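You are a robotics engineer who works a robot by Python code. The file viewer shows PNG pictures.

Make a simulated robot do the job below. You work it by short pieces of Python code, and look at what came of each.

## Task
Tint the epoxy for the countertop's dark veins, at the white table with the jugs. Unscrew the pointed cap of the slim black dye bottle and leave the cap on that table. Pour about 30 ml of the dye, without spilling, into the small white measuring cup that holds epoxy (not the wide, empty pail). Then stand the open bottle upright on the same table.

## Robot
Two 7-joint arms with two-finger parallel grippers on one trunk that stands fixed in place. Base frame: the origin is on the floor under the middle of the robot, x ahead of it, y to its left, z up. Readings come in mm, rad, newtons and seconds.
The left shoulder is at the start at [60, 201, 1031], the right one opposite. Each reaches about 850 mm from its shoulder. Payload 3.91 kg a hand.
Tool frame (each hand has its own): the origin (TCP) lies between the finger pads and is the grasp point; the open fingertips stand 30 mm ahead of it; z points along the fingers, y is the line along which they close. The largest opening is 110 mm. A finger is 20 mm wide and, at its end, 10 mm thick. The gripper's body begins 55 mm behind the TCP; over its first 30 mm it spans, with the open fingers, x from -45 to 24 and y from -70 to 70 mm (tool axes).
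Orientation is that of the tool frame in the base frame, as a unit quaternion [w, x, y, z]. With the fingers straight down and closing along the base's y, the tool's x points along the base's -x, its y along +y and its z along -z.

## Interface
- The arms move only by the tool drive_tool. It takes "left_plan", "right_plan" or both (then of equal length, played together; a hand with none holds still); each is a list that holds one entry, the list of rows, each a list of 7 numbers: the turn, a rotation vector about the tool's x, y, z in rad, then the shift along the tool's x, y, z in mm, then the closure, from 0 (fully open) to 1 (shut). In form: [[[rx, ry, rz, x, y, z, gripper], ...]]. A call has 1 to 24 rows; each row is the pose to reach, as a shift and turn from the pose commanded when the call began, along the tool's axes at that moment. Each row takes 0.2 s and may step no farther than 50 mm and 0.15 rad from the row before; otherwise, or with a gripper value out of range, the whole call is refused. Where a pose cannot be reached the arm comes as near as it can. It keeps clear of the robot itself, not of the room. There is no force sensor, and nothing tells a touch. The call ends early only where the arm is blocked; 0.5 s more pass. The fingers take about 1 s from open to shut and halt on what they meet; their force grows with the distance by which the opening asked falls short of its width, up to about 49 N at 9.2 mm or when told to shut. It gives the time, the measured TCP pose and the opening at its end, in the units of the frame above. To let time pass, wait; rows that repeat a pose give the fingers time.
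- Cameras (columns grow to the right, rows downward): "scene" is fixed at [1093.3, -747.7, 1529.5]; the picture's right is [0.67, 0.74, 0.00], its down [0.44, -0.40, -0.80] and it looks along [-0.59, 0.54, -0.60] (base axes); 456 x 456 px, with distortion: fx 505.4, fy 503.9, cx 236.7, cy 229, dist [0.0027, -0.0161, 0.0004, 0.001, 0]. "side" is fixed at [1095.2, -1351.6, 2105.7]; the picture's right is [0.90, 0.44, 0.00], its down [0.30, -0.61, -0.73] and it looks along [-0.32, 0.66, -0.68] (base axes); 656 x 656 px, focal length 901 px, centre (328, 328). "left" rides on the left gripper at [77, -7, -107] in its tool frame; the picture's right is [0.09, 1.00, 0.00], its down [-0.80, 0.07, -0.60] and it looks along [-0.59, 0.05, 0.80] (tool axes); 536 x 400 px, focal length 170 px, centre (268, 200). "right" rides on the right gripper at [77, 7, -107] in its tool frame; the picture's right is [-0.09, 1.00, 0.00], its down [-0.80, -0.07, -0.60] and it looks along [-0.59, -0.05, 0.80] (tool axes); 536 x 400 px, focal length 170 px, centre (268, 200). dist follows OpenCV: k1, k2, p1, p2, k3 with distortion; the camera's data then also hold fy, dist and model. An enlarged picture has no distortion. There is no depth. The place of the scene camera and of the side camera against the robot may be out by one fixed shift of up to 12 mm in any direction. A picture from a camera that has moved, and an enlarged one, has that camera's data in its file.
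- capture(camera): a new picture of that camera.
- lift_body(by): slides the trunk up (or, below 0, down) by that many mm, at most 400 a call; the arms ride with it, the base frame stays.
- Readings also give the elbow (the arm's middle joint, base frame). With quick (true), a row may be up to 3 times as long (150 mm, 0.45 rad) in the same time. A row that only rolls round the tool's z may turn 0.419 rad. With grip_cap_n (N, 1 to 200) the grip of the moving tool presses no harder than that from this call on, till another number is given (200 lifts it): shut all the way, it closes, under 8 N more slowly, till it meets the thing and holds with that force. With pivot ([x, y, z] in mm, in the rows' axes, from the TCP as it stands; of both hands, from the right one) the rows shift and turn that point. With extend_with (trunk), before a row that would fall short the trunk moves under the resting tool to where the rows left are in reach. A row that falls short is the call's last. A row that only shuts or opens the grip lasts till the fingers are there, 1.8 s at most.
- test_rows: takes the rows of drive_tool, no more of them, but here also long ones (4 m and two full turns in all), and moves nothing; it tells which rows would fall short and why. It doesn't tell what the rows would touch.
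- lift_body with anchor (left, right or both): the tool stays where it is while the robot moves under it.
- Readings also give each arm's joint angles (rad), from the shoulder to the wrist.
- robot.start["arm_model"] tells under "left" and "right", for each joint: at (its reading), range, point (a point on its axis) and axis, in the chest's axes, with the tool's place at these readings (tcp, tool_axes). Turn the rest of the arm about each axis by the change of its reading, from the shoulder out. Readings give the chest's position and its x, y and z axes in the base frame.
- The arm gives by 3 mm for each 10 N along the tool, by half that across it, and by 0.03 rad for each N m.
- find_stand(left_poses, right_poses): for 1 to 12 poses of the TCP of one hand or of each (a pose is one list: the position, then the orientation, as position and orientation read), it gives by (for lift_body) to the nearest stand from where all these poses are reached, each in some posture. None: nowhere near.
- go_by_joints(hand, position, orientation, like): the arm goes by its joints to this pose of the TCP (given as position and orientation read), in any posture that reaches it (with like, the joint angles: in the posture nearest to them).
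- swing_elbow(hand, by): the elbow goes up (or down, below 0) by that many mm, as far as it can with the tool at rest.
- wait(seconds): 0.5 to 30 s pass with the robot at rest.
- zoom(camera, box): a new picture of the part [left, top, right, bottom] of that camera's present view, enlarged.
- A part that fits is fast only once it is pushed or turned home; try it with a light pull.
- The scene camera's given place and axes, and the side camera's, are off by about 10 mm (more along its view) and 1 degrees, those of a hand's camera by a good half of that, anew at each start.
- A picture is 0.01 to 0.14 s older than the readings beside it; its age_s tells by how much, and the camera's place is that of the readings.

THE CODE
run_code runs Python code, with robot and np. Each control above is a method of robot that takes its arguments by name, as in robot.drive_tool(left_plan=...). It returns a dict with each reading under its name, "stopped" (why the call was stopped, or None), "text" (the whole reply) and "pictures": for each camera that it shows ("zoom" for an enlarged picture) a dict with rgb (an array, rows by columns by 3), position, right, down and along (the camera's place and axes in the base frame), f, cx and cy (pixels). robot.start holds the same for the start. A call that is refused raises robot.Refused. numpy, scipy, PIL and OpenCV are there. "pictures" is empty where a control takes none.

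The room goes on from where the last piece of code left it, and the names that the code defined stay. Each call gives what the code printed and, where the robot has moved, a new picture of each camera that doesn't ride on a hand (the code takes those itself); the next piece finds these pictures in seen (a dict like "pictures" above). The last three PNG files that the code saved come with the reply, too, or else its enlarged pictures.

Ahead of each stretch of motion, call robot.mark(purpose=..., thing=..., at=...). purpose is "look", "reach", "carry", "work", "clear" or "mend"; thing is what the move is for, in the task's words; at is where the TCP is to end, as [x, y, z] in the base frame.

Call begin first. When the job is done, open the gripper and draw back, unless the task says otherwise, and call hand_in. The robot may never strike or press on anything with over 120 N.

Request:
begin()

```text
The code runs in /workdir/runs/start0.
clock: 0.0
left_position: [444.3, 23.9, 1118.4]
left_orientation: [-0.001, 0.0, 1.0, 0.001]
left_width: 110.1
left_joint angles: [-0.752, 0.518, -0.225, 1.318, -0.187, 1.503, 0.576]
left_elbow: [181.7, 197.3, 1345.2]
right_position: [375.3, -350.4, 1127.8]
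right_orientation: [-0.002, 0.001, 1.0, 0.001]
right_width: 110.0
right_joint angles: [0.415, 0.014, 0.309, 1.566, -0.353, 1.527, -0.098]
right_elbow: [65.8, -321.6, 1347.3]
trunk travel left (down, up): [-475.0, 115.0]
chest position: [1.7, -1.1, 1030.2]
chest axes: [[1.0, 0.0, -0.0015], [0.0, 1.0, 0.0008], [0.0015, -0.0008, 1.0]]
at 0 s; pictures: scene, side
```

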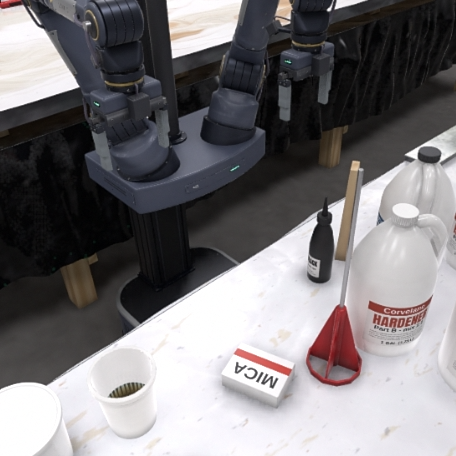

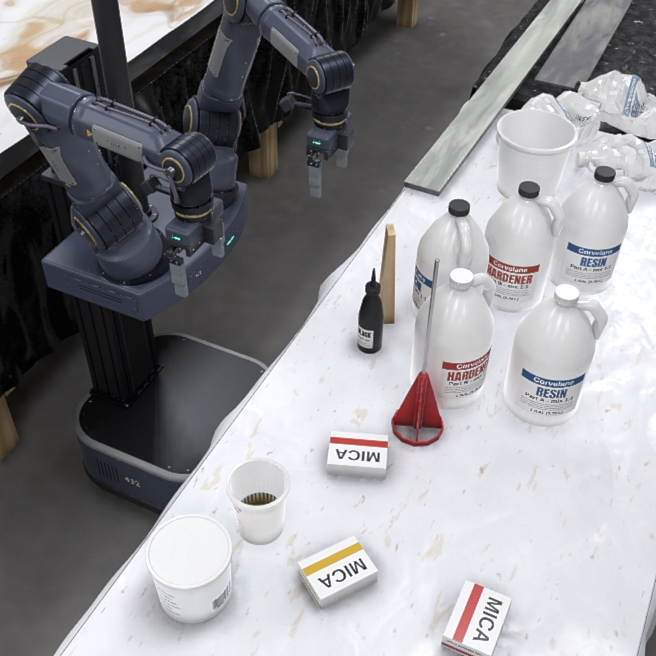

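```python
from PIL import Image
import json
print(robot.start.keys())
for k,v in robot.start.items():
    if k not in('pictures',): print(k, v)
for k,p in robot.start['pictures'].items():
    print(k,{a:b for a,b in p.items() if a!='rgb'})
L=robot.capture(camera='left');R=robot.capture(camera='right')
print(L['text'])
Image.fromarray(L['pictures']['left']['rgb']).resize((1072,800)).save('l.png')
Image.fromarray(R['pictures']['right']['rgb']).resize((1072,800)).save('r.png')
z=robot.zoom(camera='side',box=[320,210,450,370]); print({a:b for a,b in z['pictures']['zoom'].items() if a!='rgb'})
Image.fromarray(z['pictures']['zoom']['rgb']).save('z.png')
```

```text
dict_keys(['stopped', 'text', 'clock', 'left_position', 'left_orientation', 'left_width', 'left_joint angles', 'left_elbow', 'right_position', 'right_orientation', 'right_width', 'right_joint angles', 'right_elbow', 'trunk travel left (down, up)', 'chest position', 'chest axes', 'pictures', 'arm_model'])
stopped None
text clock: 0.0
left_position: [444.3, 23.9, 1118.4]
left_orientation: [-0.001, 0.0, 1.0, 0.001]
left_width: 110.1
left_joint angles: [-0.752, 0.518, -0.225, 1.318, -0.187, 1.503, 0.576]
left_elbow: [181.7, 197.3, 1345.2]
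right_position: [375.3, -350.4, 1127.8]
right_orientation: [-0.002, 0.001, 1.0, 0.001]
right_width: 110.0
right_joint angles: [0.415, 0.014, 0.309, 1.566, -0.353, 1.527, -0.098]
right_elbow: [65.8, -321.6, 1347.3]
trunk travel left (down, up): [-475.0, 115.0]
chest position: [1.7, -1.1, 1030.2]
chest axes: [[1.0, 0.0, -0.0015], [0.0, 1.0, 0.0008], [0.0015, -0.0008, 1.0]]
clock 0.0
left_position [444.3, 23.9, 1118.4]
left_orientation [-0.001, 0.0, 1.0, 0.001]
left_width 110.1
left_joint angles [-0.752, 0.518, -0.225, 1.318, -0.187, 1.503, 0.576]
left_elbow [181.7, 197.3, 1345.2]
right_position [375.3, -350.4, 1127.8]
right_orientation [-0.002, 0.001, 1.0, 0.001]
right_width 110.0
right_joint angles [0.415, 0.014, 0.309, 1.566, -0.353, 1.527, -0.098]
right_elbow [65.8, -321.6, 1347.3]
trunk travel left (down, up) [-475.0, 115.0]
chest position [1.7, -1.1, 1030.2]
chest axes [[1.0, 0.0, -0.0015], [0.0, 1.0, 0.0008], [0.0015, -0.0008, 1.0]]
arm_model {'left': {'at': [-0.75224, 0.51801, -0.22515, 1.31825, -0.18745, 1.5022, 0.57596], 'range': [[-2.25147, 2.25147], [-1.46608, 2.05949], [-2.56563, 2.56563], [0.03491, 2.6529], [-2.86234, 2.86234], [-2.00713, 2.00713], [-3.00197, 3.00197]], 'point': [[58.7, 146.9, -151.0], [58.5, 202.2, 0.2], [95.0, 200.2, 94.7], [180.3, 195.7, 315.4], [263.8, 141.5, 308.8], [441.4, 26.2, 294.7], [441.5, 26.1, 224.7]], 'axis': [[-0.0014, 0.3436, 0.9391], [0.6837, 0.6857, -0.2499], [-0.3602, 0.0192, -0.9327], [0.5247, 0.8309, -0.1855], [-0.8369, 0.5433, 0.0665], [0.5445, 0.8387, 0.0004], [-0.002, 0.0008, 1.0]], 'slides': [False, False, False, False, False, False, False], 'tcp': [441.8, 26.0, 89.7], 'tool_axes': [[-1.0, -0.0001, -0.002], [-0.0001, 1.0, -0.0008], [0.002, -0.0008, -1.0]]}, 'right': {'at': [0.41609, 0.01361, 0.30857, 1.56504, -0.35203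, 1.52681, -0.09844], 'range': [[-2.25147, 2.25147], [-1.46608, 2.05949], [-2.56563, 2.56563], [0.03491, 2.6529], [-2.86234, 2.86234], [-2.00713, 2.00713], [-3.00197, 3.00197]], 'point': [[58.7, -145.5, -150.8], [58.5, -200.6, 0.5], [59.6, -235.8, 95.5], [62.2, -318.0, 317.4], [161.5, -327.8, 313.2], [372.5, -348.7, 304.3], [372.6, -348.7, 234.3]], 'axis': [[0.0014, 0.3422, -0.9396], [0.4037, 0.8595, 0.3136], [0.0111, -0.3473, 0.9377], [0.1068, 0.9328, 0.3442], [0.9943, -0.0984, -0.042], [0.0984, 0.9951, -0.0002], [0.0019, -0.0004, -1.0]], 'slides': [False, False, False, False, False, False, False], 'tcp': [372.9, -348.8, 99.3], 'tool_axes': [[-1.0, 0.0002, -0.0019], [0.0002, 1.0, -0.0004], [0.0019, -0.0004, -1.0]]}}
scene {'position': array([1093.3, -747.7, 1529.5]), 'right': array([0.6708, 0.7417, 0.    ]), 'down': array([ 0.4427, -0.4004, -0.8023]), 'along': array([-0.595 ,  0.5381, -0.5969]), 'f': 505.4, 'cx': 236.7, 'cy': 229.0, 'fy': 503.9, 'dist': array([ 0.0027, -0.0161,  0.0004,  0.001 ,  0.    ]), 'model': 'radial', 'age_s': 0.024}
right {'position': array([ 299. , -344.8, 1235.5]), 'right': array([0.0888, 0.996 , 0.0018]), 'down': array([ 0.8022, -0.0726,  0.5927]), 'along': array([ 0.5905, -0.0511, -0.8054]), 'f': 170.5, 'cx': 268.0, 'cy': 200.0, 'age_s': 0.048}
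left {'position': array([ 368. ,   18.5, 1226.4]), 'right': array([-9.040e-02,  9.959e-01, -4.000e-04]), 'down': array([0.8016, 0.0731, 0.5934]), 'along': array([ 0.591 ,  0.0534, -0.8049]), 'f': 170.5, 'cx': 268.0, 'cy': 200.0, 'age_s': 0.034}
side {'position': array([ 1095.2, -1351.6,  2105.7]), 'right': array([0.898, 0.44 , 0.   ]), 'down': array([ 0.2989, -0.61  , -0.7338]), 'along': array([-0.3229,  0.659 , -0.6793]), 'f': 901.2, 'cx': 328.0, 'cy': 328.0, 'age_s': 0.051}
taken
{'position': array([ 1095.2, -1351.6,  2105.7]), 'right': array([0.898, 0.44 , 0.   ]), 'down': array([ 0.2989, -0.61  , -0.7338]), 'along': array([-0.3229,  0.659 , -0.6793]), 'f': 3694.8, 'cx': 94.3, 'cy': 483.8, 'age_s': 0.051}
at 0 s; pictures: l.png, r.png, z.png
```

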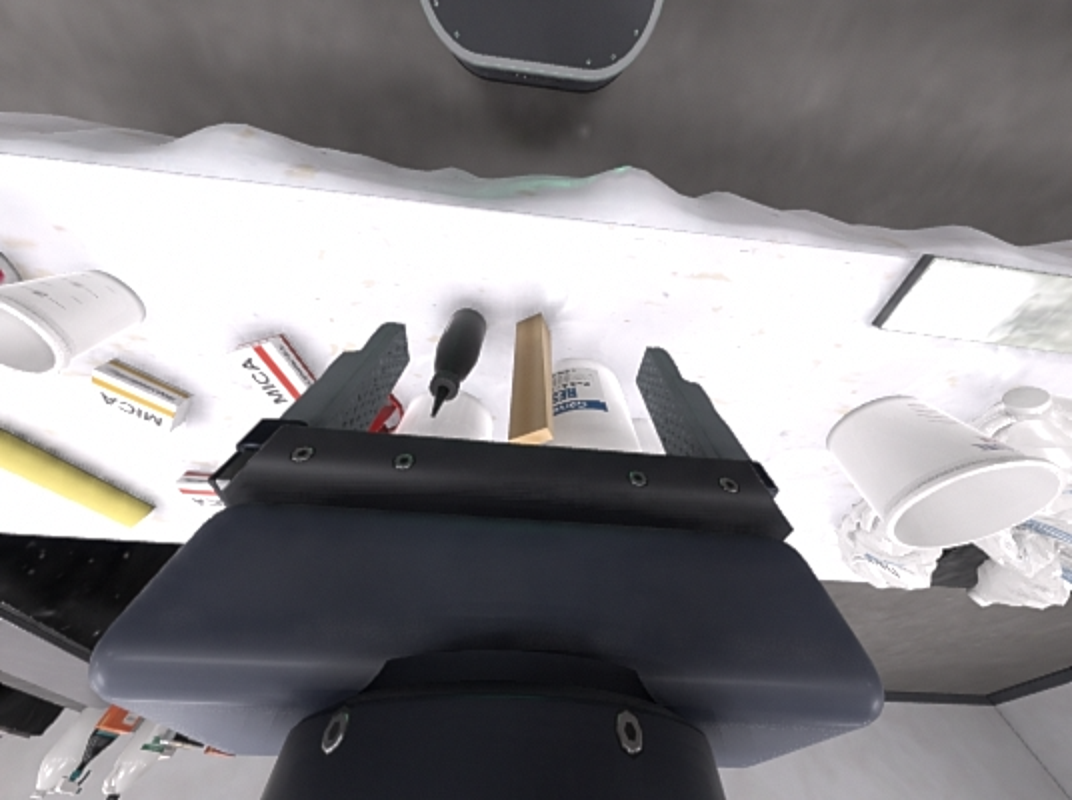

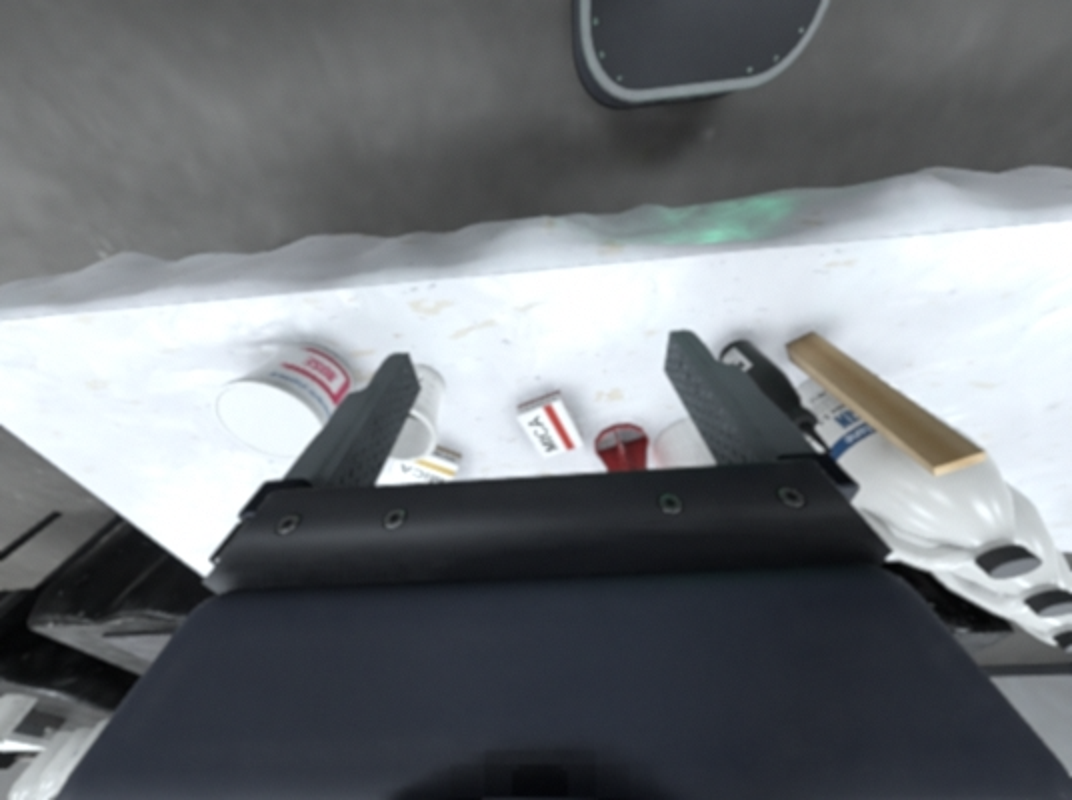

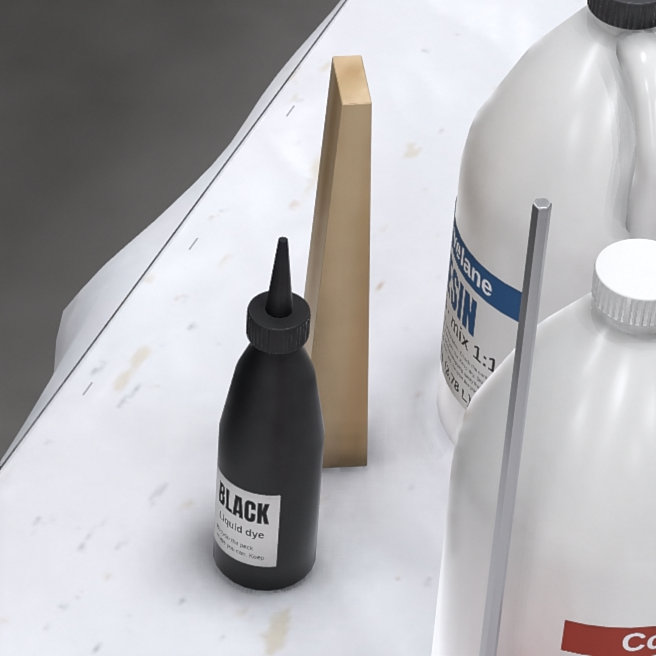

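```python
Z={}
def zm(name,cam,box):
    z=robot.zoom(camera=cam,box=box)['pictures']['zoom']; Z[name]=z
    Image.fromarray(z['rgb']).save(name+'.png'); print(name,z['rgb'].shape,z['f'],z['cx'],z['cy']); return z
Z['side_b']=z['pictures']['zoom']
zm('scene_b','scene',[275,185,375,295]);
zm('left_b','left',[195,140,285,230]);
zm('side_c','side',[205,445,315,555]);
```

```text
scene_b (456, 456, 3) 2089.8 -136.7 182.2
left_b (400, 536, 3) 757.8 392.4 266.7
side_c (656, 656, 3) 5374.3 733.5 -697.7
at 0 s; pictures: scene_b.png, left_b.png, side_c.png
```

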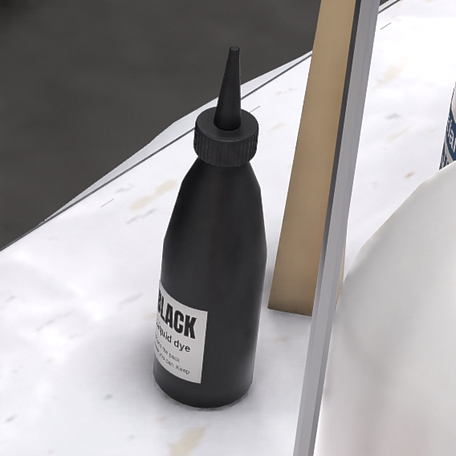

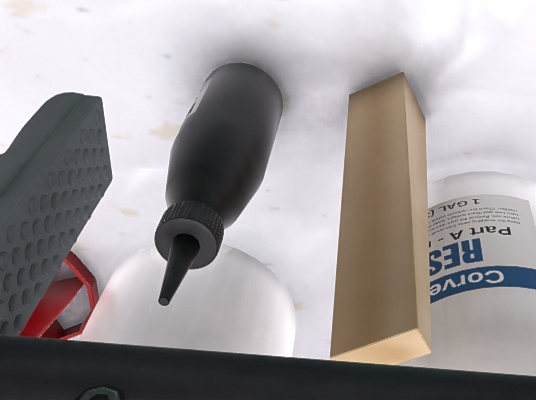

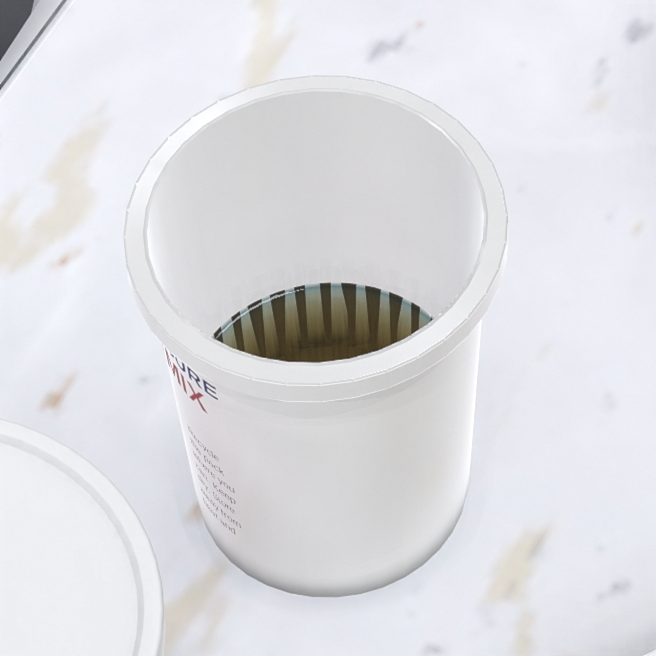

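```python
zm('scene_c','scene',[70,335,180,445]);
zm('left_c','left',[0,110,100,210]);
zm('right_b','right',[345,150,445,250]);
```

```text
scene_c (456, 456, 3) 2085.1 689.4 -438.5
left_c (400, 536, 3) 682.0 1072.0 360.0
right_b (400, 536, 3) 682.0 -240.0 200.0
at 0 s; pictures: scene_c.png, left_c.png, right_b.png
```

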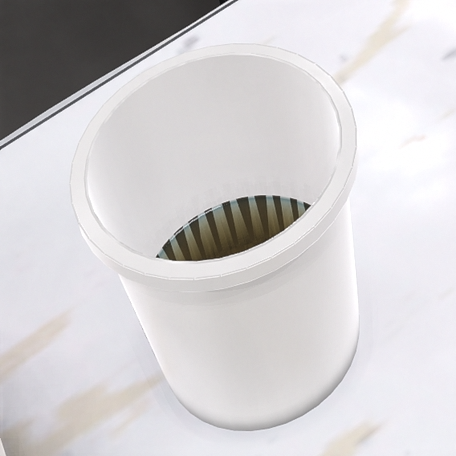

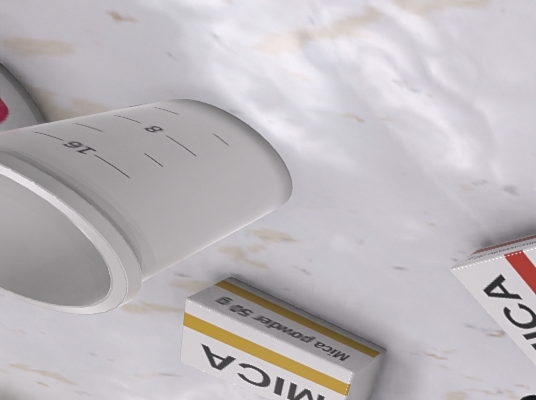

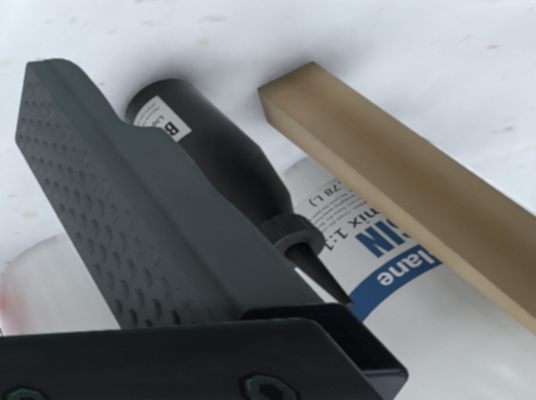

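```python
def ray(p,u,v):
    d=p['along']+p['right']*(u-p['cx'])/p['f']+p['down']*(v-p['cy'])/p.get('fy',p['f'])
    return np.array(p['position'],float),d/np.linalg.norm(d)
def tri(obs):
    A=np.zeros((3,3));b=np.zeros(3);rs=[]
    for p,u,v in obs:
        if isinstance(p,str):p=Z[p]
        o,d=ray(p,u,v);M=np.eye(3)-np.outer(d,d);A+=M;b+=M@o;rs.append((o,M))
    x=np.linalg.solve(A,b)
    return x.round(1),[round(float(np.linalg.norm(M@(x-o))),1) for o,M in rs]
def onz(p,u,v,z):
    if isinstance(p,str):p=Z[p]
    o,d=ray(p,u,v);return (o+d*(z-o[2])/d[2]).round(1)
def proj(p,X):
    if isinstance(p,str):p=Z[p]
    d=np.array(X,float)-p['position'];w=d@p['along']
    return np.stack([p['cx']+p['f']*(d@p['right'])/w,p['cy']+p.get('fy',p['f'])*(d@p['down'])/w],-1)
tip=[('side_b',283,239),('scene_b',234.5,48),('left_b',163,302),('right_b',352,303)]
print(tri(tip));print(tri(tip[:2]));print(tri(tip[2:]));print(tri(tip[:3]))
print('cap top centre',tri([('side_b',279,309),('scene_b',227,124),('left_b',186,242)]))
print('stake bottom -y,-x corner',tri([('scene_b',269,306),('left_b',349,94),('right_b',259,88)]),tri([('left_b',349,94),('right_b',259,88)]))
print('stake bottom +y,-x corner',tri([('left_b',404,72),('right_b',313,62)]))
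print('cup rim centre',tri([('side_c',316,226),('scene_c',213,161)]))
print({k:v for k,v in Z['scene_b'].items() if k!='rgb'})
```

```text
(array([576.9, -57.9, 981.1]), [12.7, 13.3, 1.8, 3.0])
(array([539.3,   9.1, 926.7]), [7.6, 7.6])
(array([577.8, -59.5, 980.6]), [1.8, 1.8])
(array([575.3, -56.1, 980.1]), [12.0, 13.5, 2.8])
cap top centre (array([575.5, -56.1, 935.8]), [12.6, 14.2, 3.0])
stake bottom -y,-x corner (array([573.3,  15.2, 770.2]), [11.4, 7.8, 4.1]) (array([567.4,   8.7, 773.4]), [0.1, 0.1])
stake bottom +y,-x corner (array([550.1,  42.2, 771.9]), [0.1, 0.1])
cup rim centre (array([ 554.5, -526. ,  818.9]), [5.5, 5.5])
{'position': array([1093.3, -747.7, 1529.5]), 'right': array([0.6708, 0.7417, 0.    ]), 'down': array([ 0.4427, -0.4004, -0.8023]), 'along': array([-0.595 ,  0.5381, -0.5969]), 'f': 2089.8, 'cx': -136.7, 'cy': 182.2, 'age_s': 0.024}
at 0 s; pictures: none, as the robot has not moved
```

```python
zm('side_lf','side',[280,100,390,210]);
zm('side_rf','side',[140,200,250,310]);
zm('scene_lf','scene',[260,40,350,130]);
```

```text
side_lf (656, 656, 3) 5374.3 286.3 1359.7
side_rf (656, 656, 3) 5374.3 1121.2 763.3
scene_lf (456, 456, 3) 2550.4 -116.4 956.6
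at 0 s; pictures: side_lf.png, side_rf.png, scene_lf.png
```

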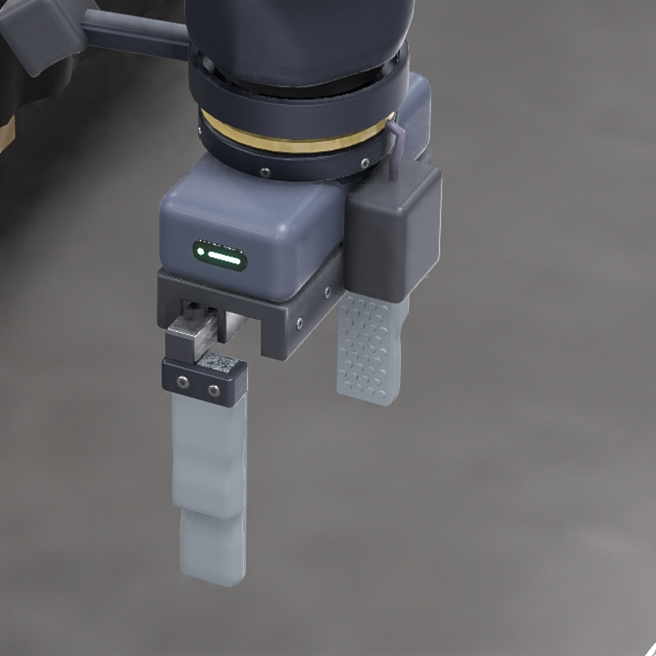

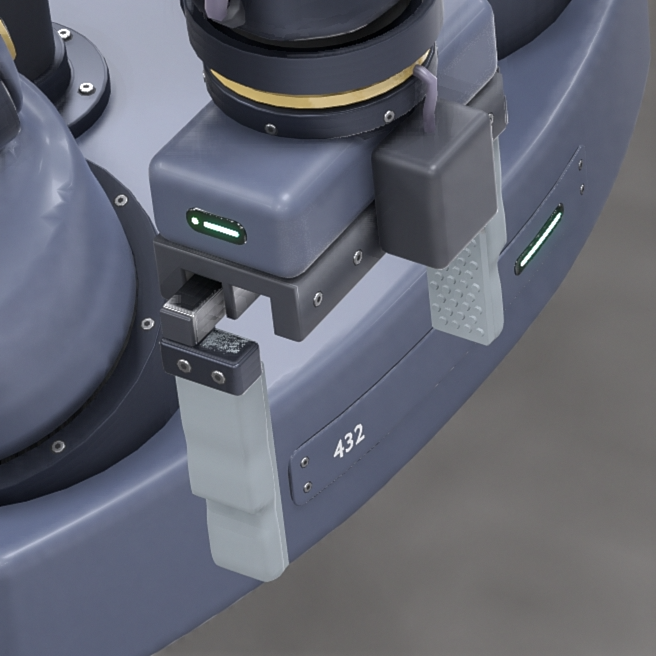

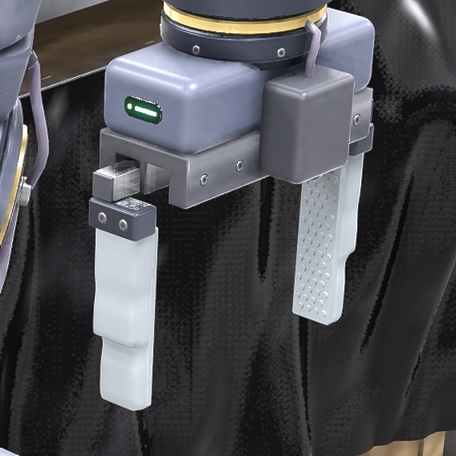

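```python
zm('scene_rf','scene',[80,85,180,185]);
zm('scene_m','scene',[210,330,310,430]);
zm('side_m','side',[305,400,415,510]);
```

```text
scene_rf (456, 456, 3) 2295.3 713.0 656.5
scene_m (456, 456, 3) 2299.2 122.3 -460.7
side_m (656, 656, 3) 5374.3 137.2 -429.4
at 0 s; pictures: scene_rf.png, scene_m.png, side_m.png
```

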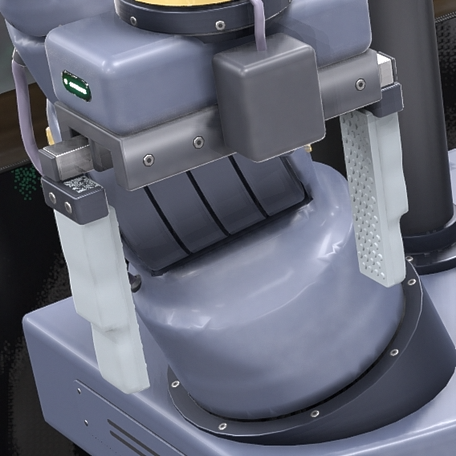

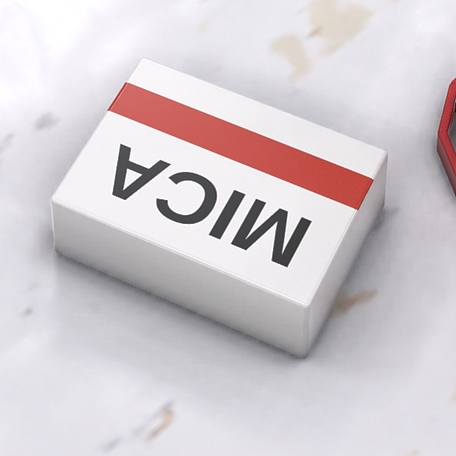

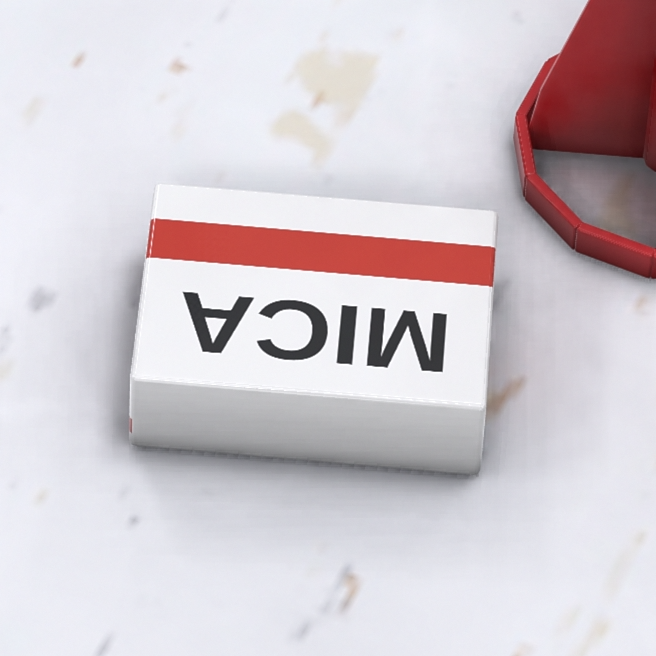

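```python
zm('left_m','left',[85,150,175,217]);
zm('right_m','right',[230,180,320,247]);
zm('right_s','right',[420,180,510,247]);
```

```text
left_m (400, 536, 3) 1015.5 1089.9 298.3
right_m (400, 536, 3) 1015.5 226.3 119.6
right_s (400, 536, 3) 1015.5 -905.2 119.6
at 0 s; pictures: left_m.png, right_m.png, right_s.png
```

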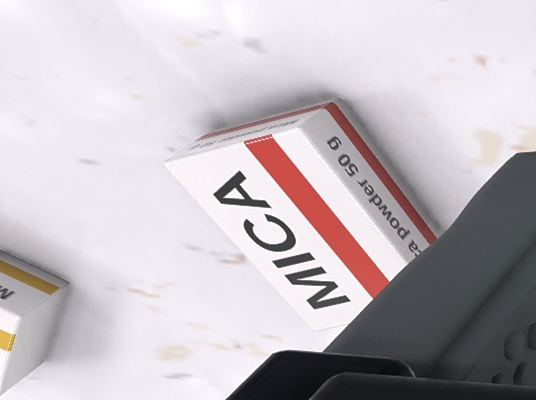

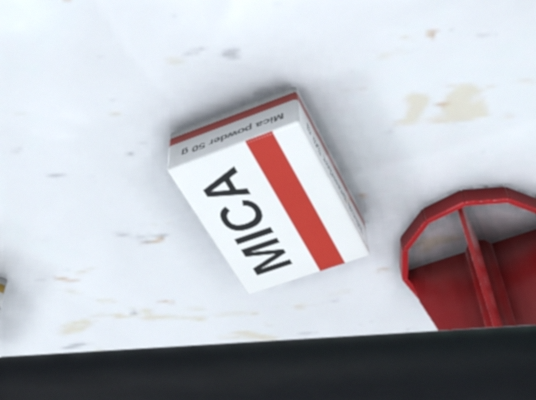

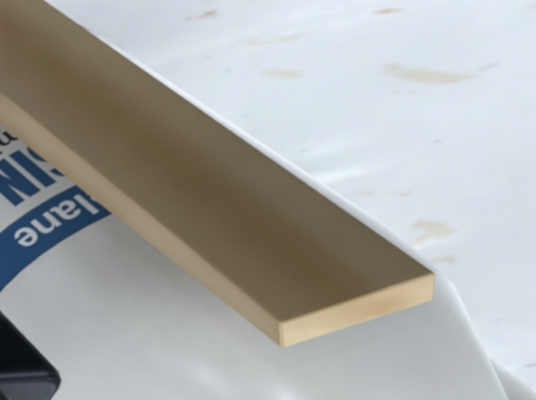

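```python
zm('left_f2','left',[285,155,375,222]);
zm('right_f1','right',[160,160,250,227]);
zm('side_p','side',[380,240,500,360]);
```

```text
left_f2 (400, 536, 3) 1015.5 -101.2 268.5
right_f1 (400, 536, 3) 1015.5 643.2 238.7
side_p (656, 656, 3) 4926.4 -284.3 481.1
at 0 s; pictures: left_f2.png, right_f1.png, side_p.png
```

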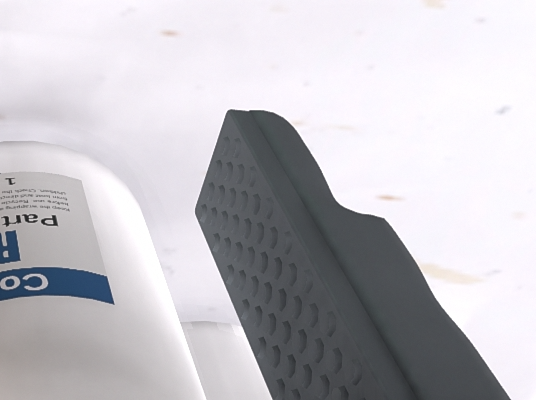

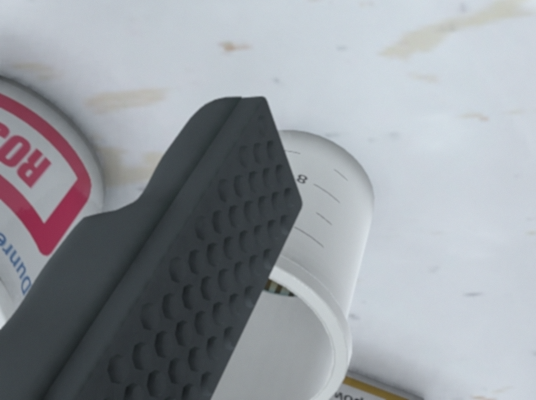

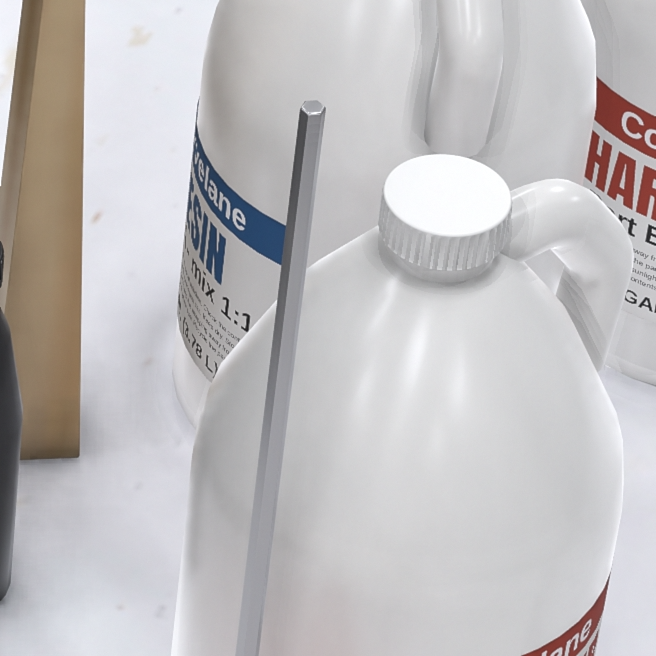

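```python
from scipy.spatial.transform import Rotation as Rot
from scipy.optimize import least_squares
def q2R(q): return Rot.from_quat([q[1],q[2],q[3],q[0]]).as_matrix()
def R2q(R): q=Rot.from_matrix(R).as_quat(); return [q[3],q[0],q[1],q[2]]
S0=robot.start
TP={h:(np.array(S0[h+'_position']),q2R(S0[h+'_orientation'])) for h in('left','right')}
POSE={k:TP[k.split('_')[0]] for k in Z if k.split('_')[0] in TP}
cams=['scene','side','left','right']
def corr(p,cam,par,pose=None):
    e=par[cam];q=dict(p)
    if cam in('left','right'):
        Rt=pose[1];dR=Rot.from_rotvec(Rt@e[3:]).as_matrix();dt=Rt@e[:3]
    else: dR=Rot.from_rotvec(e[3:]).as_matrix();dt=e[:3]
    q['position']=np.array(p['position'])+dt
    for a in('right','down','along'):q[a]=dR@p[a]
    return q
def C(name,par=None):
    return corr(Z[name],name.split('_')[0],par or PAR,POSE.get(name))
free={
'tip':[('side_b',283,239),('scene_b',234.5,48),('left_b',163,302)],
'a_o':[('side_m',152,219),('scene_m',126,82),('left_m',271,135),('right_m',272,131)],
'a_i':[('side_m',147,257),('scene_m',108,110),('left_m',244,142),('right_m',246,140)],
'm_o':[('side_m',495,247),('scene_m',373,179),('right_m',344,263)],
'm_i':[('side_m',492,286),('scene_m',357,210),('right_m',320,270)],
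'spot1':[('side_m',178,66),('left_m',481,61),('right_m',432,34)],
'spot2':[('side_m',42,298),('left_m',254,45),('right_m',231,53),('scene_m',45,120)],
'spot3':[('side_c',66,259),('left_c',118,17),('right_f1',229,46)],
'st_nl':[('side_b',343,104),('left_b',331,357),('right_s',279,323)],
'st_nr':[('side_b',371,102),('right_s',283,347)],
'st_fl':[('side_b',333,57),('left_b',420,330),('right_s',435,273)],
'st_fr':[('side_b',361,56),('left_b',431,353),('right_s',433,300)],
'sb_nl':[('scene_b',269,306),('left_b',349,94),('right_b',259,88)],
'sb_fl':[('left_b',404,72),('right_b',313,62)],
}
def T(h,v): return TP[h][0]+TP[h][1]@np.array(v,float)
fixed=[('side_lf',364,400,T('left',[0,55,30])),('side_lf',208,581,T('left',[0,-64,30])),
('side_rf',461,337,T('right',[0,55,30])),('side_rf',243,573,T('right',[0,-64,30])),
('scene_lf',311,320,T('left',[0,55,30])),('scene_lf',119,405,T('left',[0,-64,30])),
('scene_rf',374,281,T('right',[0,55,30])),('scene_rf',114,386,T('right',[0,-64,30])),
('left_b',101,97,T('left',[8.5,-55,30])),('left_b',112,176,T('left',[-8.5,-55,30])),
('left_f2',229,110,T('left',[8.5,55,30])),('left_f2',195,209,T('left',[-8.5,55,30])),
('right_f1',265,97,T('right',[8.5,-55,30])),('right_f1',302,203,T('right',[-8.5,-55,30])),
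('right_b',27,62,T('right',[8.5,55,30])),('right_b',16,143,T('right',[-8.5,55,30]))]
def BA():
    global PAR,PTS
    names=list(free)
    x0=np.concatenate([np.zeros(24)]+[tri(free[n])[0] for n in names])
    def unpack(x): return {c:x[6*i:6*i+6] for i,c in enumerate(cams)},{n:x[24+3*i:27+3*i] for i,n in enumerate(names)}
    def res(x):
        par,pts=unpack(x);r=[];cc={}
        def g(k):
            if k not in cc: cc[k]=C(k,par)
            return cc[k]
        for n in names:
            for k,u,v in free[n]: r+=list((proj(g(k),pts[n])-[u,v])/2.0)
        for k,u,v,X in fixed: r+=list((proj(g(k),X)-[u,v])/4.0)
        for c in cams:
            s=(12,0.015) if c in('scene','side') else (4,0.008)
            r+=list(par[c][:3]/s[0])+list(par[c][3:]/s[1])
        return np.array(r)
    s=least_squares(res,x0,x_scale='jac',loss='soft_l1');PAR,PTS=unpack(s.x)
    for c in cams:print(c,PAR[c][:3].round(1),np.degrees(PAR[c][3:]).round(2))
    for n in names:print(n,PTS[n].round(1),[tuple((proj(C(k),PTS[n])-[u,v]).round(1).tolist()) for k,u,v in free[n]])
    for k,u,v,X in fixed:print(k,(proj(C(k),X)-[u,v]).round(1))
BA()
```

```text
scene [ 2.2 -4.2  0.6] [-1.25  0.99 -0.43]
side [-3.5  0.9 -8.5] [ 0.16 -0.49 -0.44]
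left [ 0.7  3.8 -3.9] [ 0.41  0.11 -0.27]
right [-1.4 -0.4  7.8] [-0.03 -0.12 -0.01]
tip [583.2 -59.3 974.2] [(-0.1, -0.0), (0.3, -0.0), (-0.1, -0.1)]
a_o [ 628.7 -349.4  794.9] [(-0.3, -0.5), (-0.7, 0.2), (1.4, 0.8), (-1.1, 0.1)]
a_i [ 633.9 -363.9  794.6] [(-0.3, -0.3), (-0.6, -0.2), (1.6, 0.6), (-1.4, 0.3)]
m_o [ 730.5 -312.4  794.8] [(-0.0, -0.1), (-0.1, 0.2), (0.1, 0.0)]
m_i [ 735.6 -326.8  794.1] [(-0.0, 0.2), (0.2, -0.3), (-0.2, -0.1)]
spot1 [ 596.2 -259.9  761.2] [(0.5, -0.5), (0.0, 0.1), (-1.0, -0.8)]
spot2 [ 599.1 -368.5  761. ] [(-1.1, -0.4), (0.4, 0.8), (-0.8, -0.2), (0.9, 0.4)]
spot3 [ 495.1 -543.1  788.2] [(1.3, 1.0), (-12.7, -3.2), (30.3, 0.0)]
st_nl [ 581.6   15.6 1003.2] [(0.4, 1.5), (-0.7, 0.8), (0.8, -0.7)]
st_nr [ 593.2   22.5 1004.1] [(-0.1, 0.7), (0.3, 0.1)]
st_fl [ 562.1   49.9 1003.5] [(1.1, -0.0), (-0.6, -1.3), (0.3, 0.3)]
st_fr [ 573.8   56.1 1004.2] [(-0.2, -0.6), (0.3, 0.0), (-0.3, 0.1)]
sb_nl [571.5  10.3 763.6] [(-0.5, -0.2), (0.8, 0.1), (-0.5, 0.4)]
sb_fl [553.5  44.1 762.3] [(0.0, -0.0), (-0.0, 0.1)]
side_lf [-0.4  0.5]
side_lf [ 1.5 -0.9]
side_rf [-2.6  0.7]
side_rf [-1.2 -0.9]
scene_lf [ 0.2 -0.2]
scene_lf [1.9 0.2]
scene_rf [-2.3 -0.4]
scene_rf [ 1.8 -0.1]
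left_b [-0.2  3.7]
left_b [-0.7 -1.4]
left_f2 [-1.7  2. ]
left_f2 [ 2.8 -5.1]
right_f1 [2.  4.6]
right_f1 [-1.2 -4.6]
right_b [-0.1  5.1]
right_b [-0.4 -5.8]
at 0 s; pictures: none, as the robot has not moved
```

```python
free['spot3']=[('side_c',58,400),('left_c',118,17),('right_f1',229,46)]
BA()
import cv2
def ctri(obs): return tri([(C(k),u,v) for k,u,v in obs])
print('cap top',ctri([('side_b',279,309),('scene_b',227,124),('left_b',186,242)]))
print('cup rim',ctri([('side_c',316,226),('scene_c',213,161)]))
def circ(c,r,n=72,ax=None):
    t=np.linspace(0,2*np.pi,n);return np.array(c)+r*np.stack([np.cos(t),np.sin(t),0*t],1)
def overlay(p,curves,fn,s=2):
    im=cv2.resize(p['rgb'],None,fx=s,fy=s,interpolation=cv2.INTER_CUBIC).copy()
    for i,cv in enumerate(curves):
        uv=proj(p,cv)*s
        col=[(255,0,0),(0,200,0),(0,100,255),(255,160,0),(255,0,255)][i%5]
        cv2.polylines(im,[np.round(uv*16).astype(np.int32)],False,col,1,cv2.LINE_AA,4)
    Image.fromarray(im).save(fn)
bx,by=PTS['tip'][:2]
cur=[circ([bx,by,z],r) for z,r in[(764,25),(865,25),(910,14),(912,15),(930,15)]]
overlay(C('side_b'),cur,'o1.png');overlay(C('scene_b'),cur,'o2.png');overlay(C('left_b'),cur,'o3.png')
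```

```text
scene [ 3.7 -3.8  2.6] [-1.28  0.89 -0.34]
side [-4.3  0.7 -3.1] [ 0.07 -0.63 -0.42]
left [ 0.6  2.9 -3.9] [ 0.21  0.17 -0.44]
right [-1.6 -0.5  7.6] [-0.07 -0.03 -0.04]
tip [583.4 -58.5 973.8] [(-0.2, -0.1), (0.1, 0.1), (-0.0, 0.1)]
a_o [ 629.2 -348.5  793.2] [(0.2, -0.3), (-0.4, 0.3), (0.2, 0.1), (-0.1, -0.1)]
a_i [ 634.5 -363.   792.9] [(0.2, -0.1), (-0.2, -0.2), (0.3, -0.2), (-0.4, 0.2)]
m_o [ 731.2 -311.4  793.4] [(-0.0, 0.0), (-0.4, 0.3), (0.7, 0.3)]
m_i [ 736.4 -325.9  792.7] [(-0.0, 0.3), (-0.2, -0.2), (0.5, 0.3)]
spot1 [ 596.8 -258.9  759.4] [(0.9, -0.4), (-0.4, -0.4), (-0.5, -0.6)]
spot2 [ 599.6 -367.6  759.1] [(-0.4, -0.2), (-0.7, -0.2), (0.1, -0.2), (1.4, 0.5)]
spot3 [ 506.3 -571.3  758. ] [(-0.2, -0.1), (0.0, 0.8), (-0.0, -0.4)]
st_nl [ 581.7   16.3 1002.9] [(0.1, 1.4), (-0.5, 1.0), (0.6, -0.7)]
st_nr [ 593.4   23.4 1003.7] [(-0.1, 0.7), (0.3, 0.1)]
st_fl [ 562.1   50.6 1003.3] [(0.7, -0.3), (-0.3, -1.1), (0.1, 0.4)]
st_fr [ 573.9   56.8 1004. ] [(-0.6, -0.8), (0.6, 0.2), (-0.5, 0.1)]
sb_nl [571.7  11.7 762.3] [(-0.4, -0.2), (0.9, 0.0), (-0.6, 0.5)]
sb_fl [553.5  45.5 761.3] [(0.0, -0.1), (-0.0, 0.1)]
side_lf [-0.8  0.7]
side_lf [ 1.2 -0.6]
side_rf [-2.   1.1]
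side_rf [-0.2 -0.5]
scene_lf [-0.3 -0.2]
scene_lf [1.3 0.1]
scene_rf [-2.3 -1.1]
scene_rf [ 1.9 -1.2]
left_b [0.1 3.5]
left_b [-0.6 -1.5]
left_f2 [-1.3  2.6]
left_f2 [ 3.  -4.6]
right_f1 [1.9 4.3]
right_f1 [-1.4 -4.8]
right_b [-0.5  5. ]
right_b [-0.7 -5.9]
cap top (array([583. , -58.3, 928.8]), [0.6, 0.2, 0.5])
cup rim (array([ 595.8, -561.7,  881.4]), [1.5, 1.5])
at 0 s; pictures: o1.png, o2.png, o3.png
```

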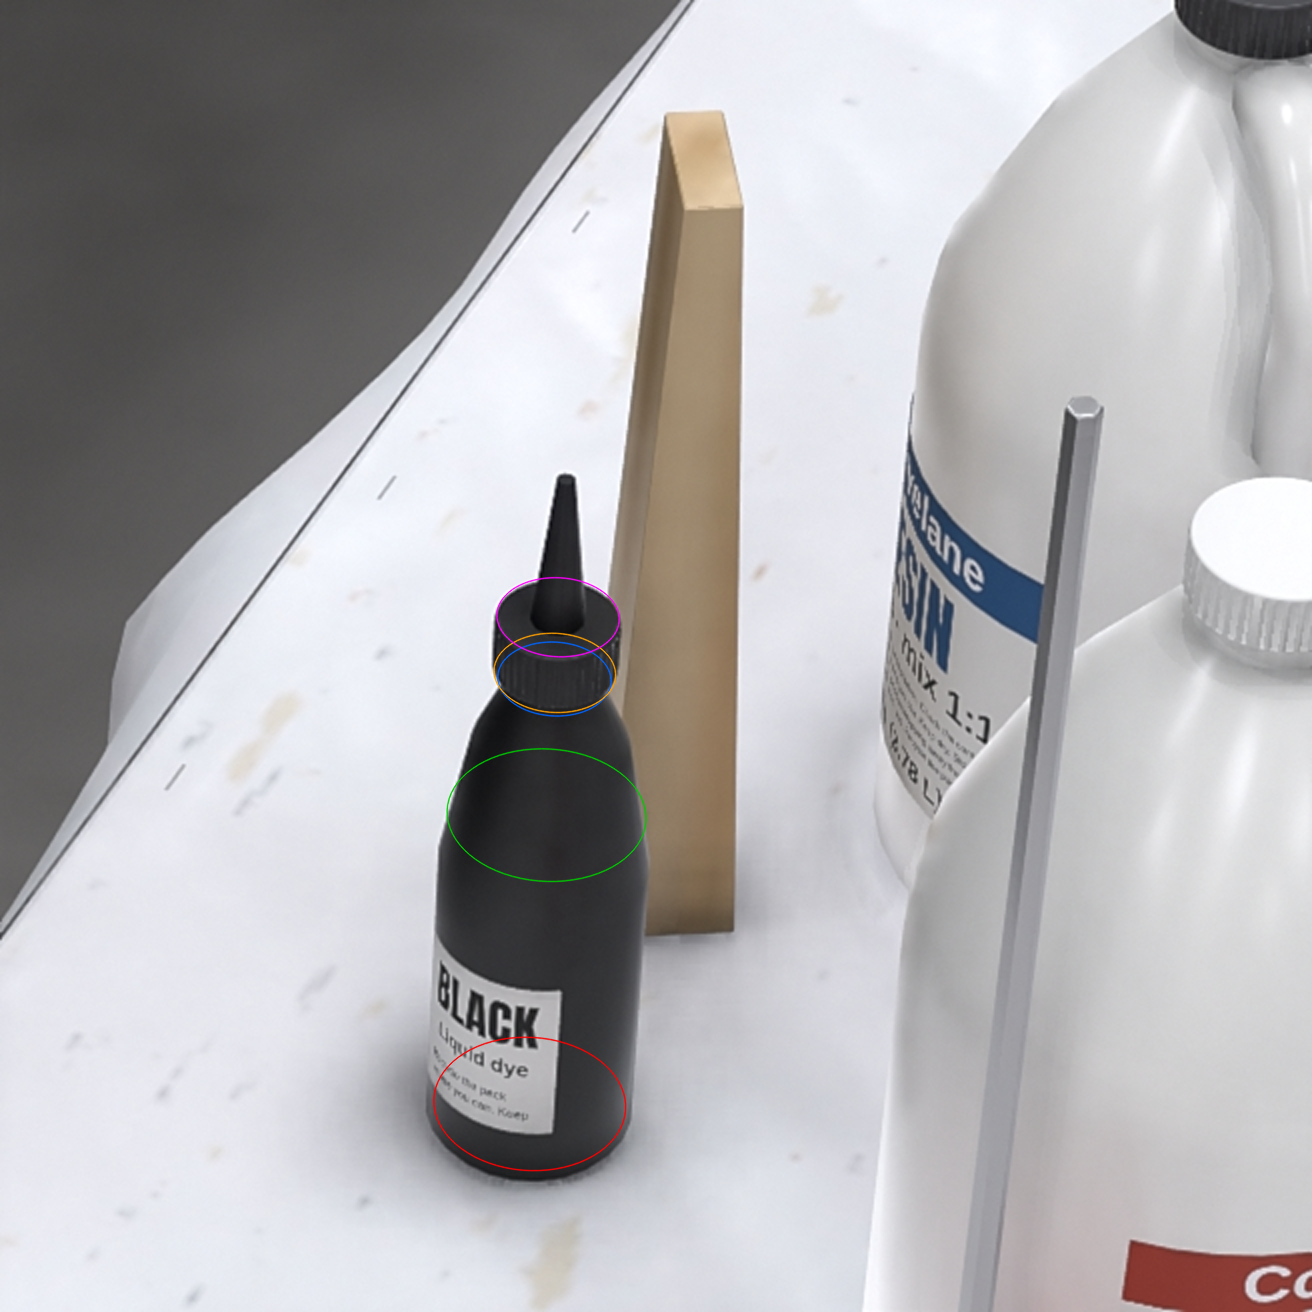

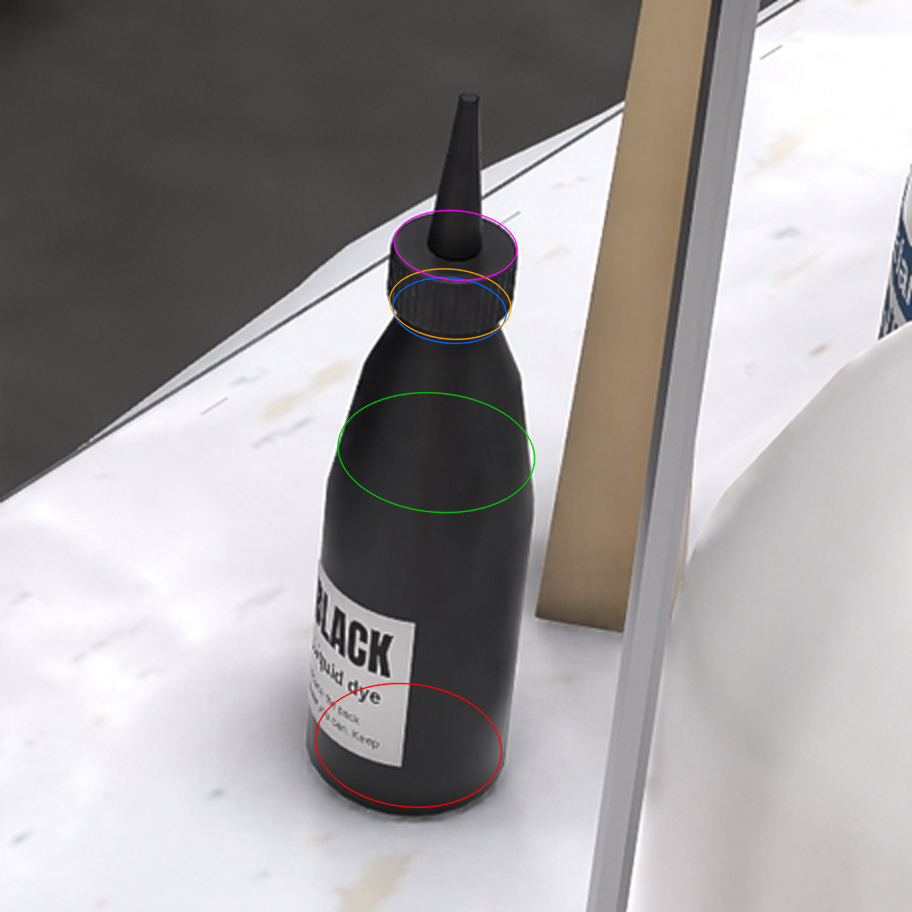

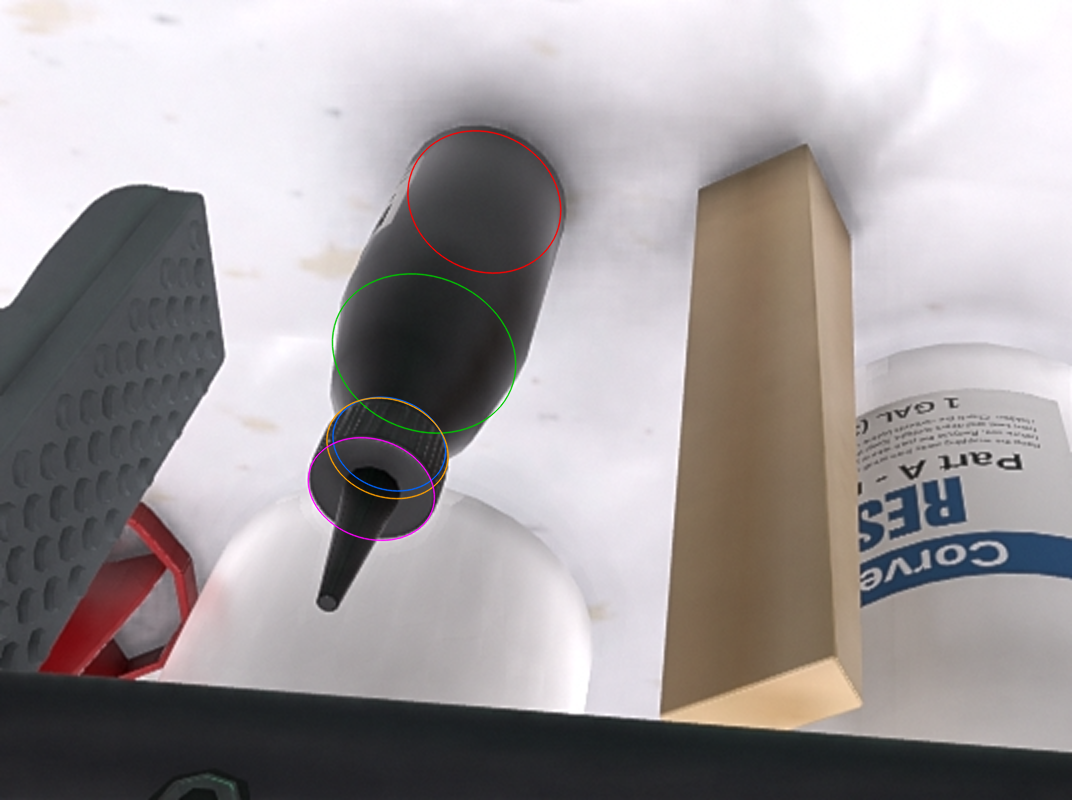

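```python
from scipy.spatial import cKDTree
def fitc(obs,x0,fix={}):
    idx=[i for i in range(4) if i not in fix]
    def full(y):
        x=np.array(x0,float);x[idx]=y
        for i in fix:x[i]=fix[i]
        return x
    def res(y):
        x=full(y);r=[]
        for p,pts in obs:
            for u,v in pts:
                o,d=ray(p,u,v);X=o+d*(x[2]-o[2])/d[2];r.append(np.linalg.norm(X[:2]-x[:2])-x[3])
        return r
    s=least_squares(res,np.array(x0,float)[idx]);return full(s.x).round(2),np.round(s.fun,1)
sc,ec=C('side_c'),C('scene_c')
print('rim in',fitc([(sc,[(320,88),(147,230),(486,218),(318,363),(200,122),(440,125),(200,325),(440,317)]),(ec,[(235,55),(85,190),(340,135),(190,262),(130,100),(300,220)])],[596,-562,881,47]))
print('rim out',fitc([(sc,[(320,76),(126,230),(506,218),(318,377)]),(ec,[(235,44),(71,190),(356,135),(190,277)])],[596,-562,881,54]))
cur=[circ([596,-562,881],53.5),circ([596,-562,881],47.5),circ([596,-562,762],40),circ([596,-562,802],42)]
overlay(sc,cur,'o1.png');overlay(ec,cur,'o2.png');overlay(C('left_c'),cur,'o3.png')
sd=corr(S0['pictures']['side'],'side',PAR);se=corr(S0['pictures']['scene'],'scene',PAR)
print('rod top',tri([(C('side_p'),313,107),(se,360,170)]))
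print('hardener cap',tri([(C('side_p'),447,196),(se,405,211)]))
print('paddle ring',[onz(sd,u,v,770) for u,v in[(391,424),(443,428),(416,444),(417,424)]])
print('tub lid',[onz(sd,u,v,z) for z in(880,900) for u,v in[(189,549),(231,547)]])
print('edge',[onz(sd,u,v,760) for u,v in[(330,295),(230,432),(130,560)]])
```

```text
rim in (array([ 594.8 , -559.64,  881.99,   47.75]), array([ 0.5,  0. , -0.5, -0.2,  2.6,  0.4, -1.3,  0. , -1.3,  1.4, -1. ,
        0.7, -1.9,  0.5]))
rim out (array([ 595.16, -560.49,  882.44,   53.12]), array([ 0.1,  0.4, -0.1, -1.5, -0.6,  0.4,  0.3,  1. ]))
rod top (array([ 758.5, -223.7, 1175.8]), [0.7, 0.7])
hardener cap (array([ 769.7,  -91.7, 1047.5]), [0.3, 0.3])
paddle ring [array([ 712.9, -249.7,  770. ]), array([ 807.5, -214.6,  770. ]), array([ 775.2, -275. ,  770. ]), array([ 758.4, -227.3,  770. ])]
tub lid [array([ 559.1, -719.8,  880. ]), array([ 616.5, -687.7,  880. ]), array([ 567.8, -730.2,  900. ]), array([ 624.2, -698.5,  900. ])]
edge [array([436. ,  53.8, 760. ]), array([ 437.3, -398.4,  760. ]), array([ 428.2, -720.7,  760. ])]
at 0 s; pictures: o1.png, o2.png, o3.png
```

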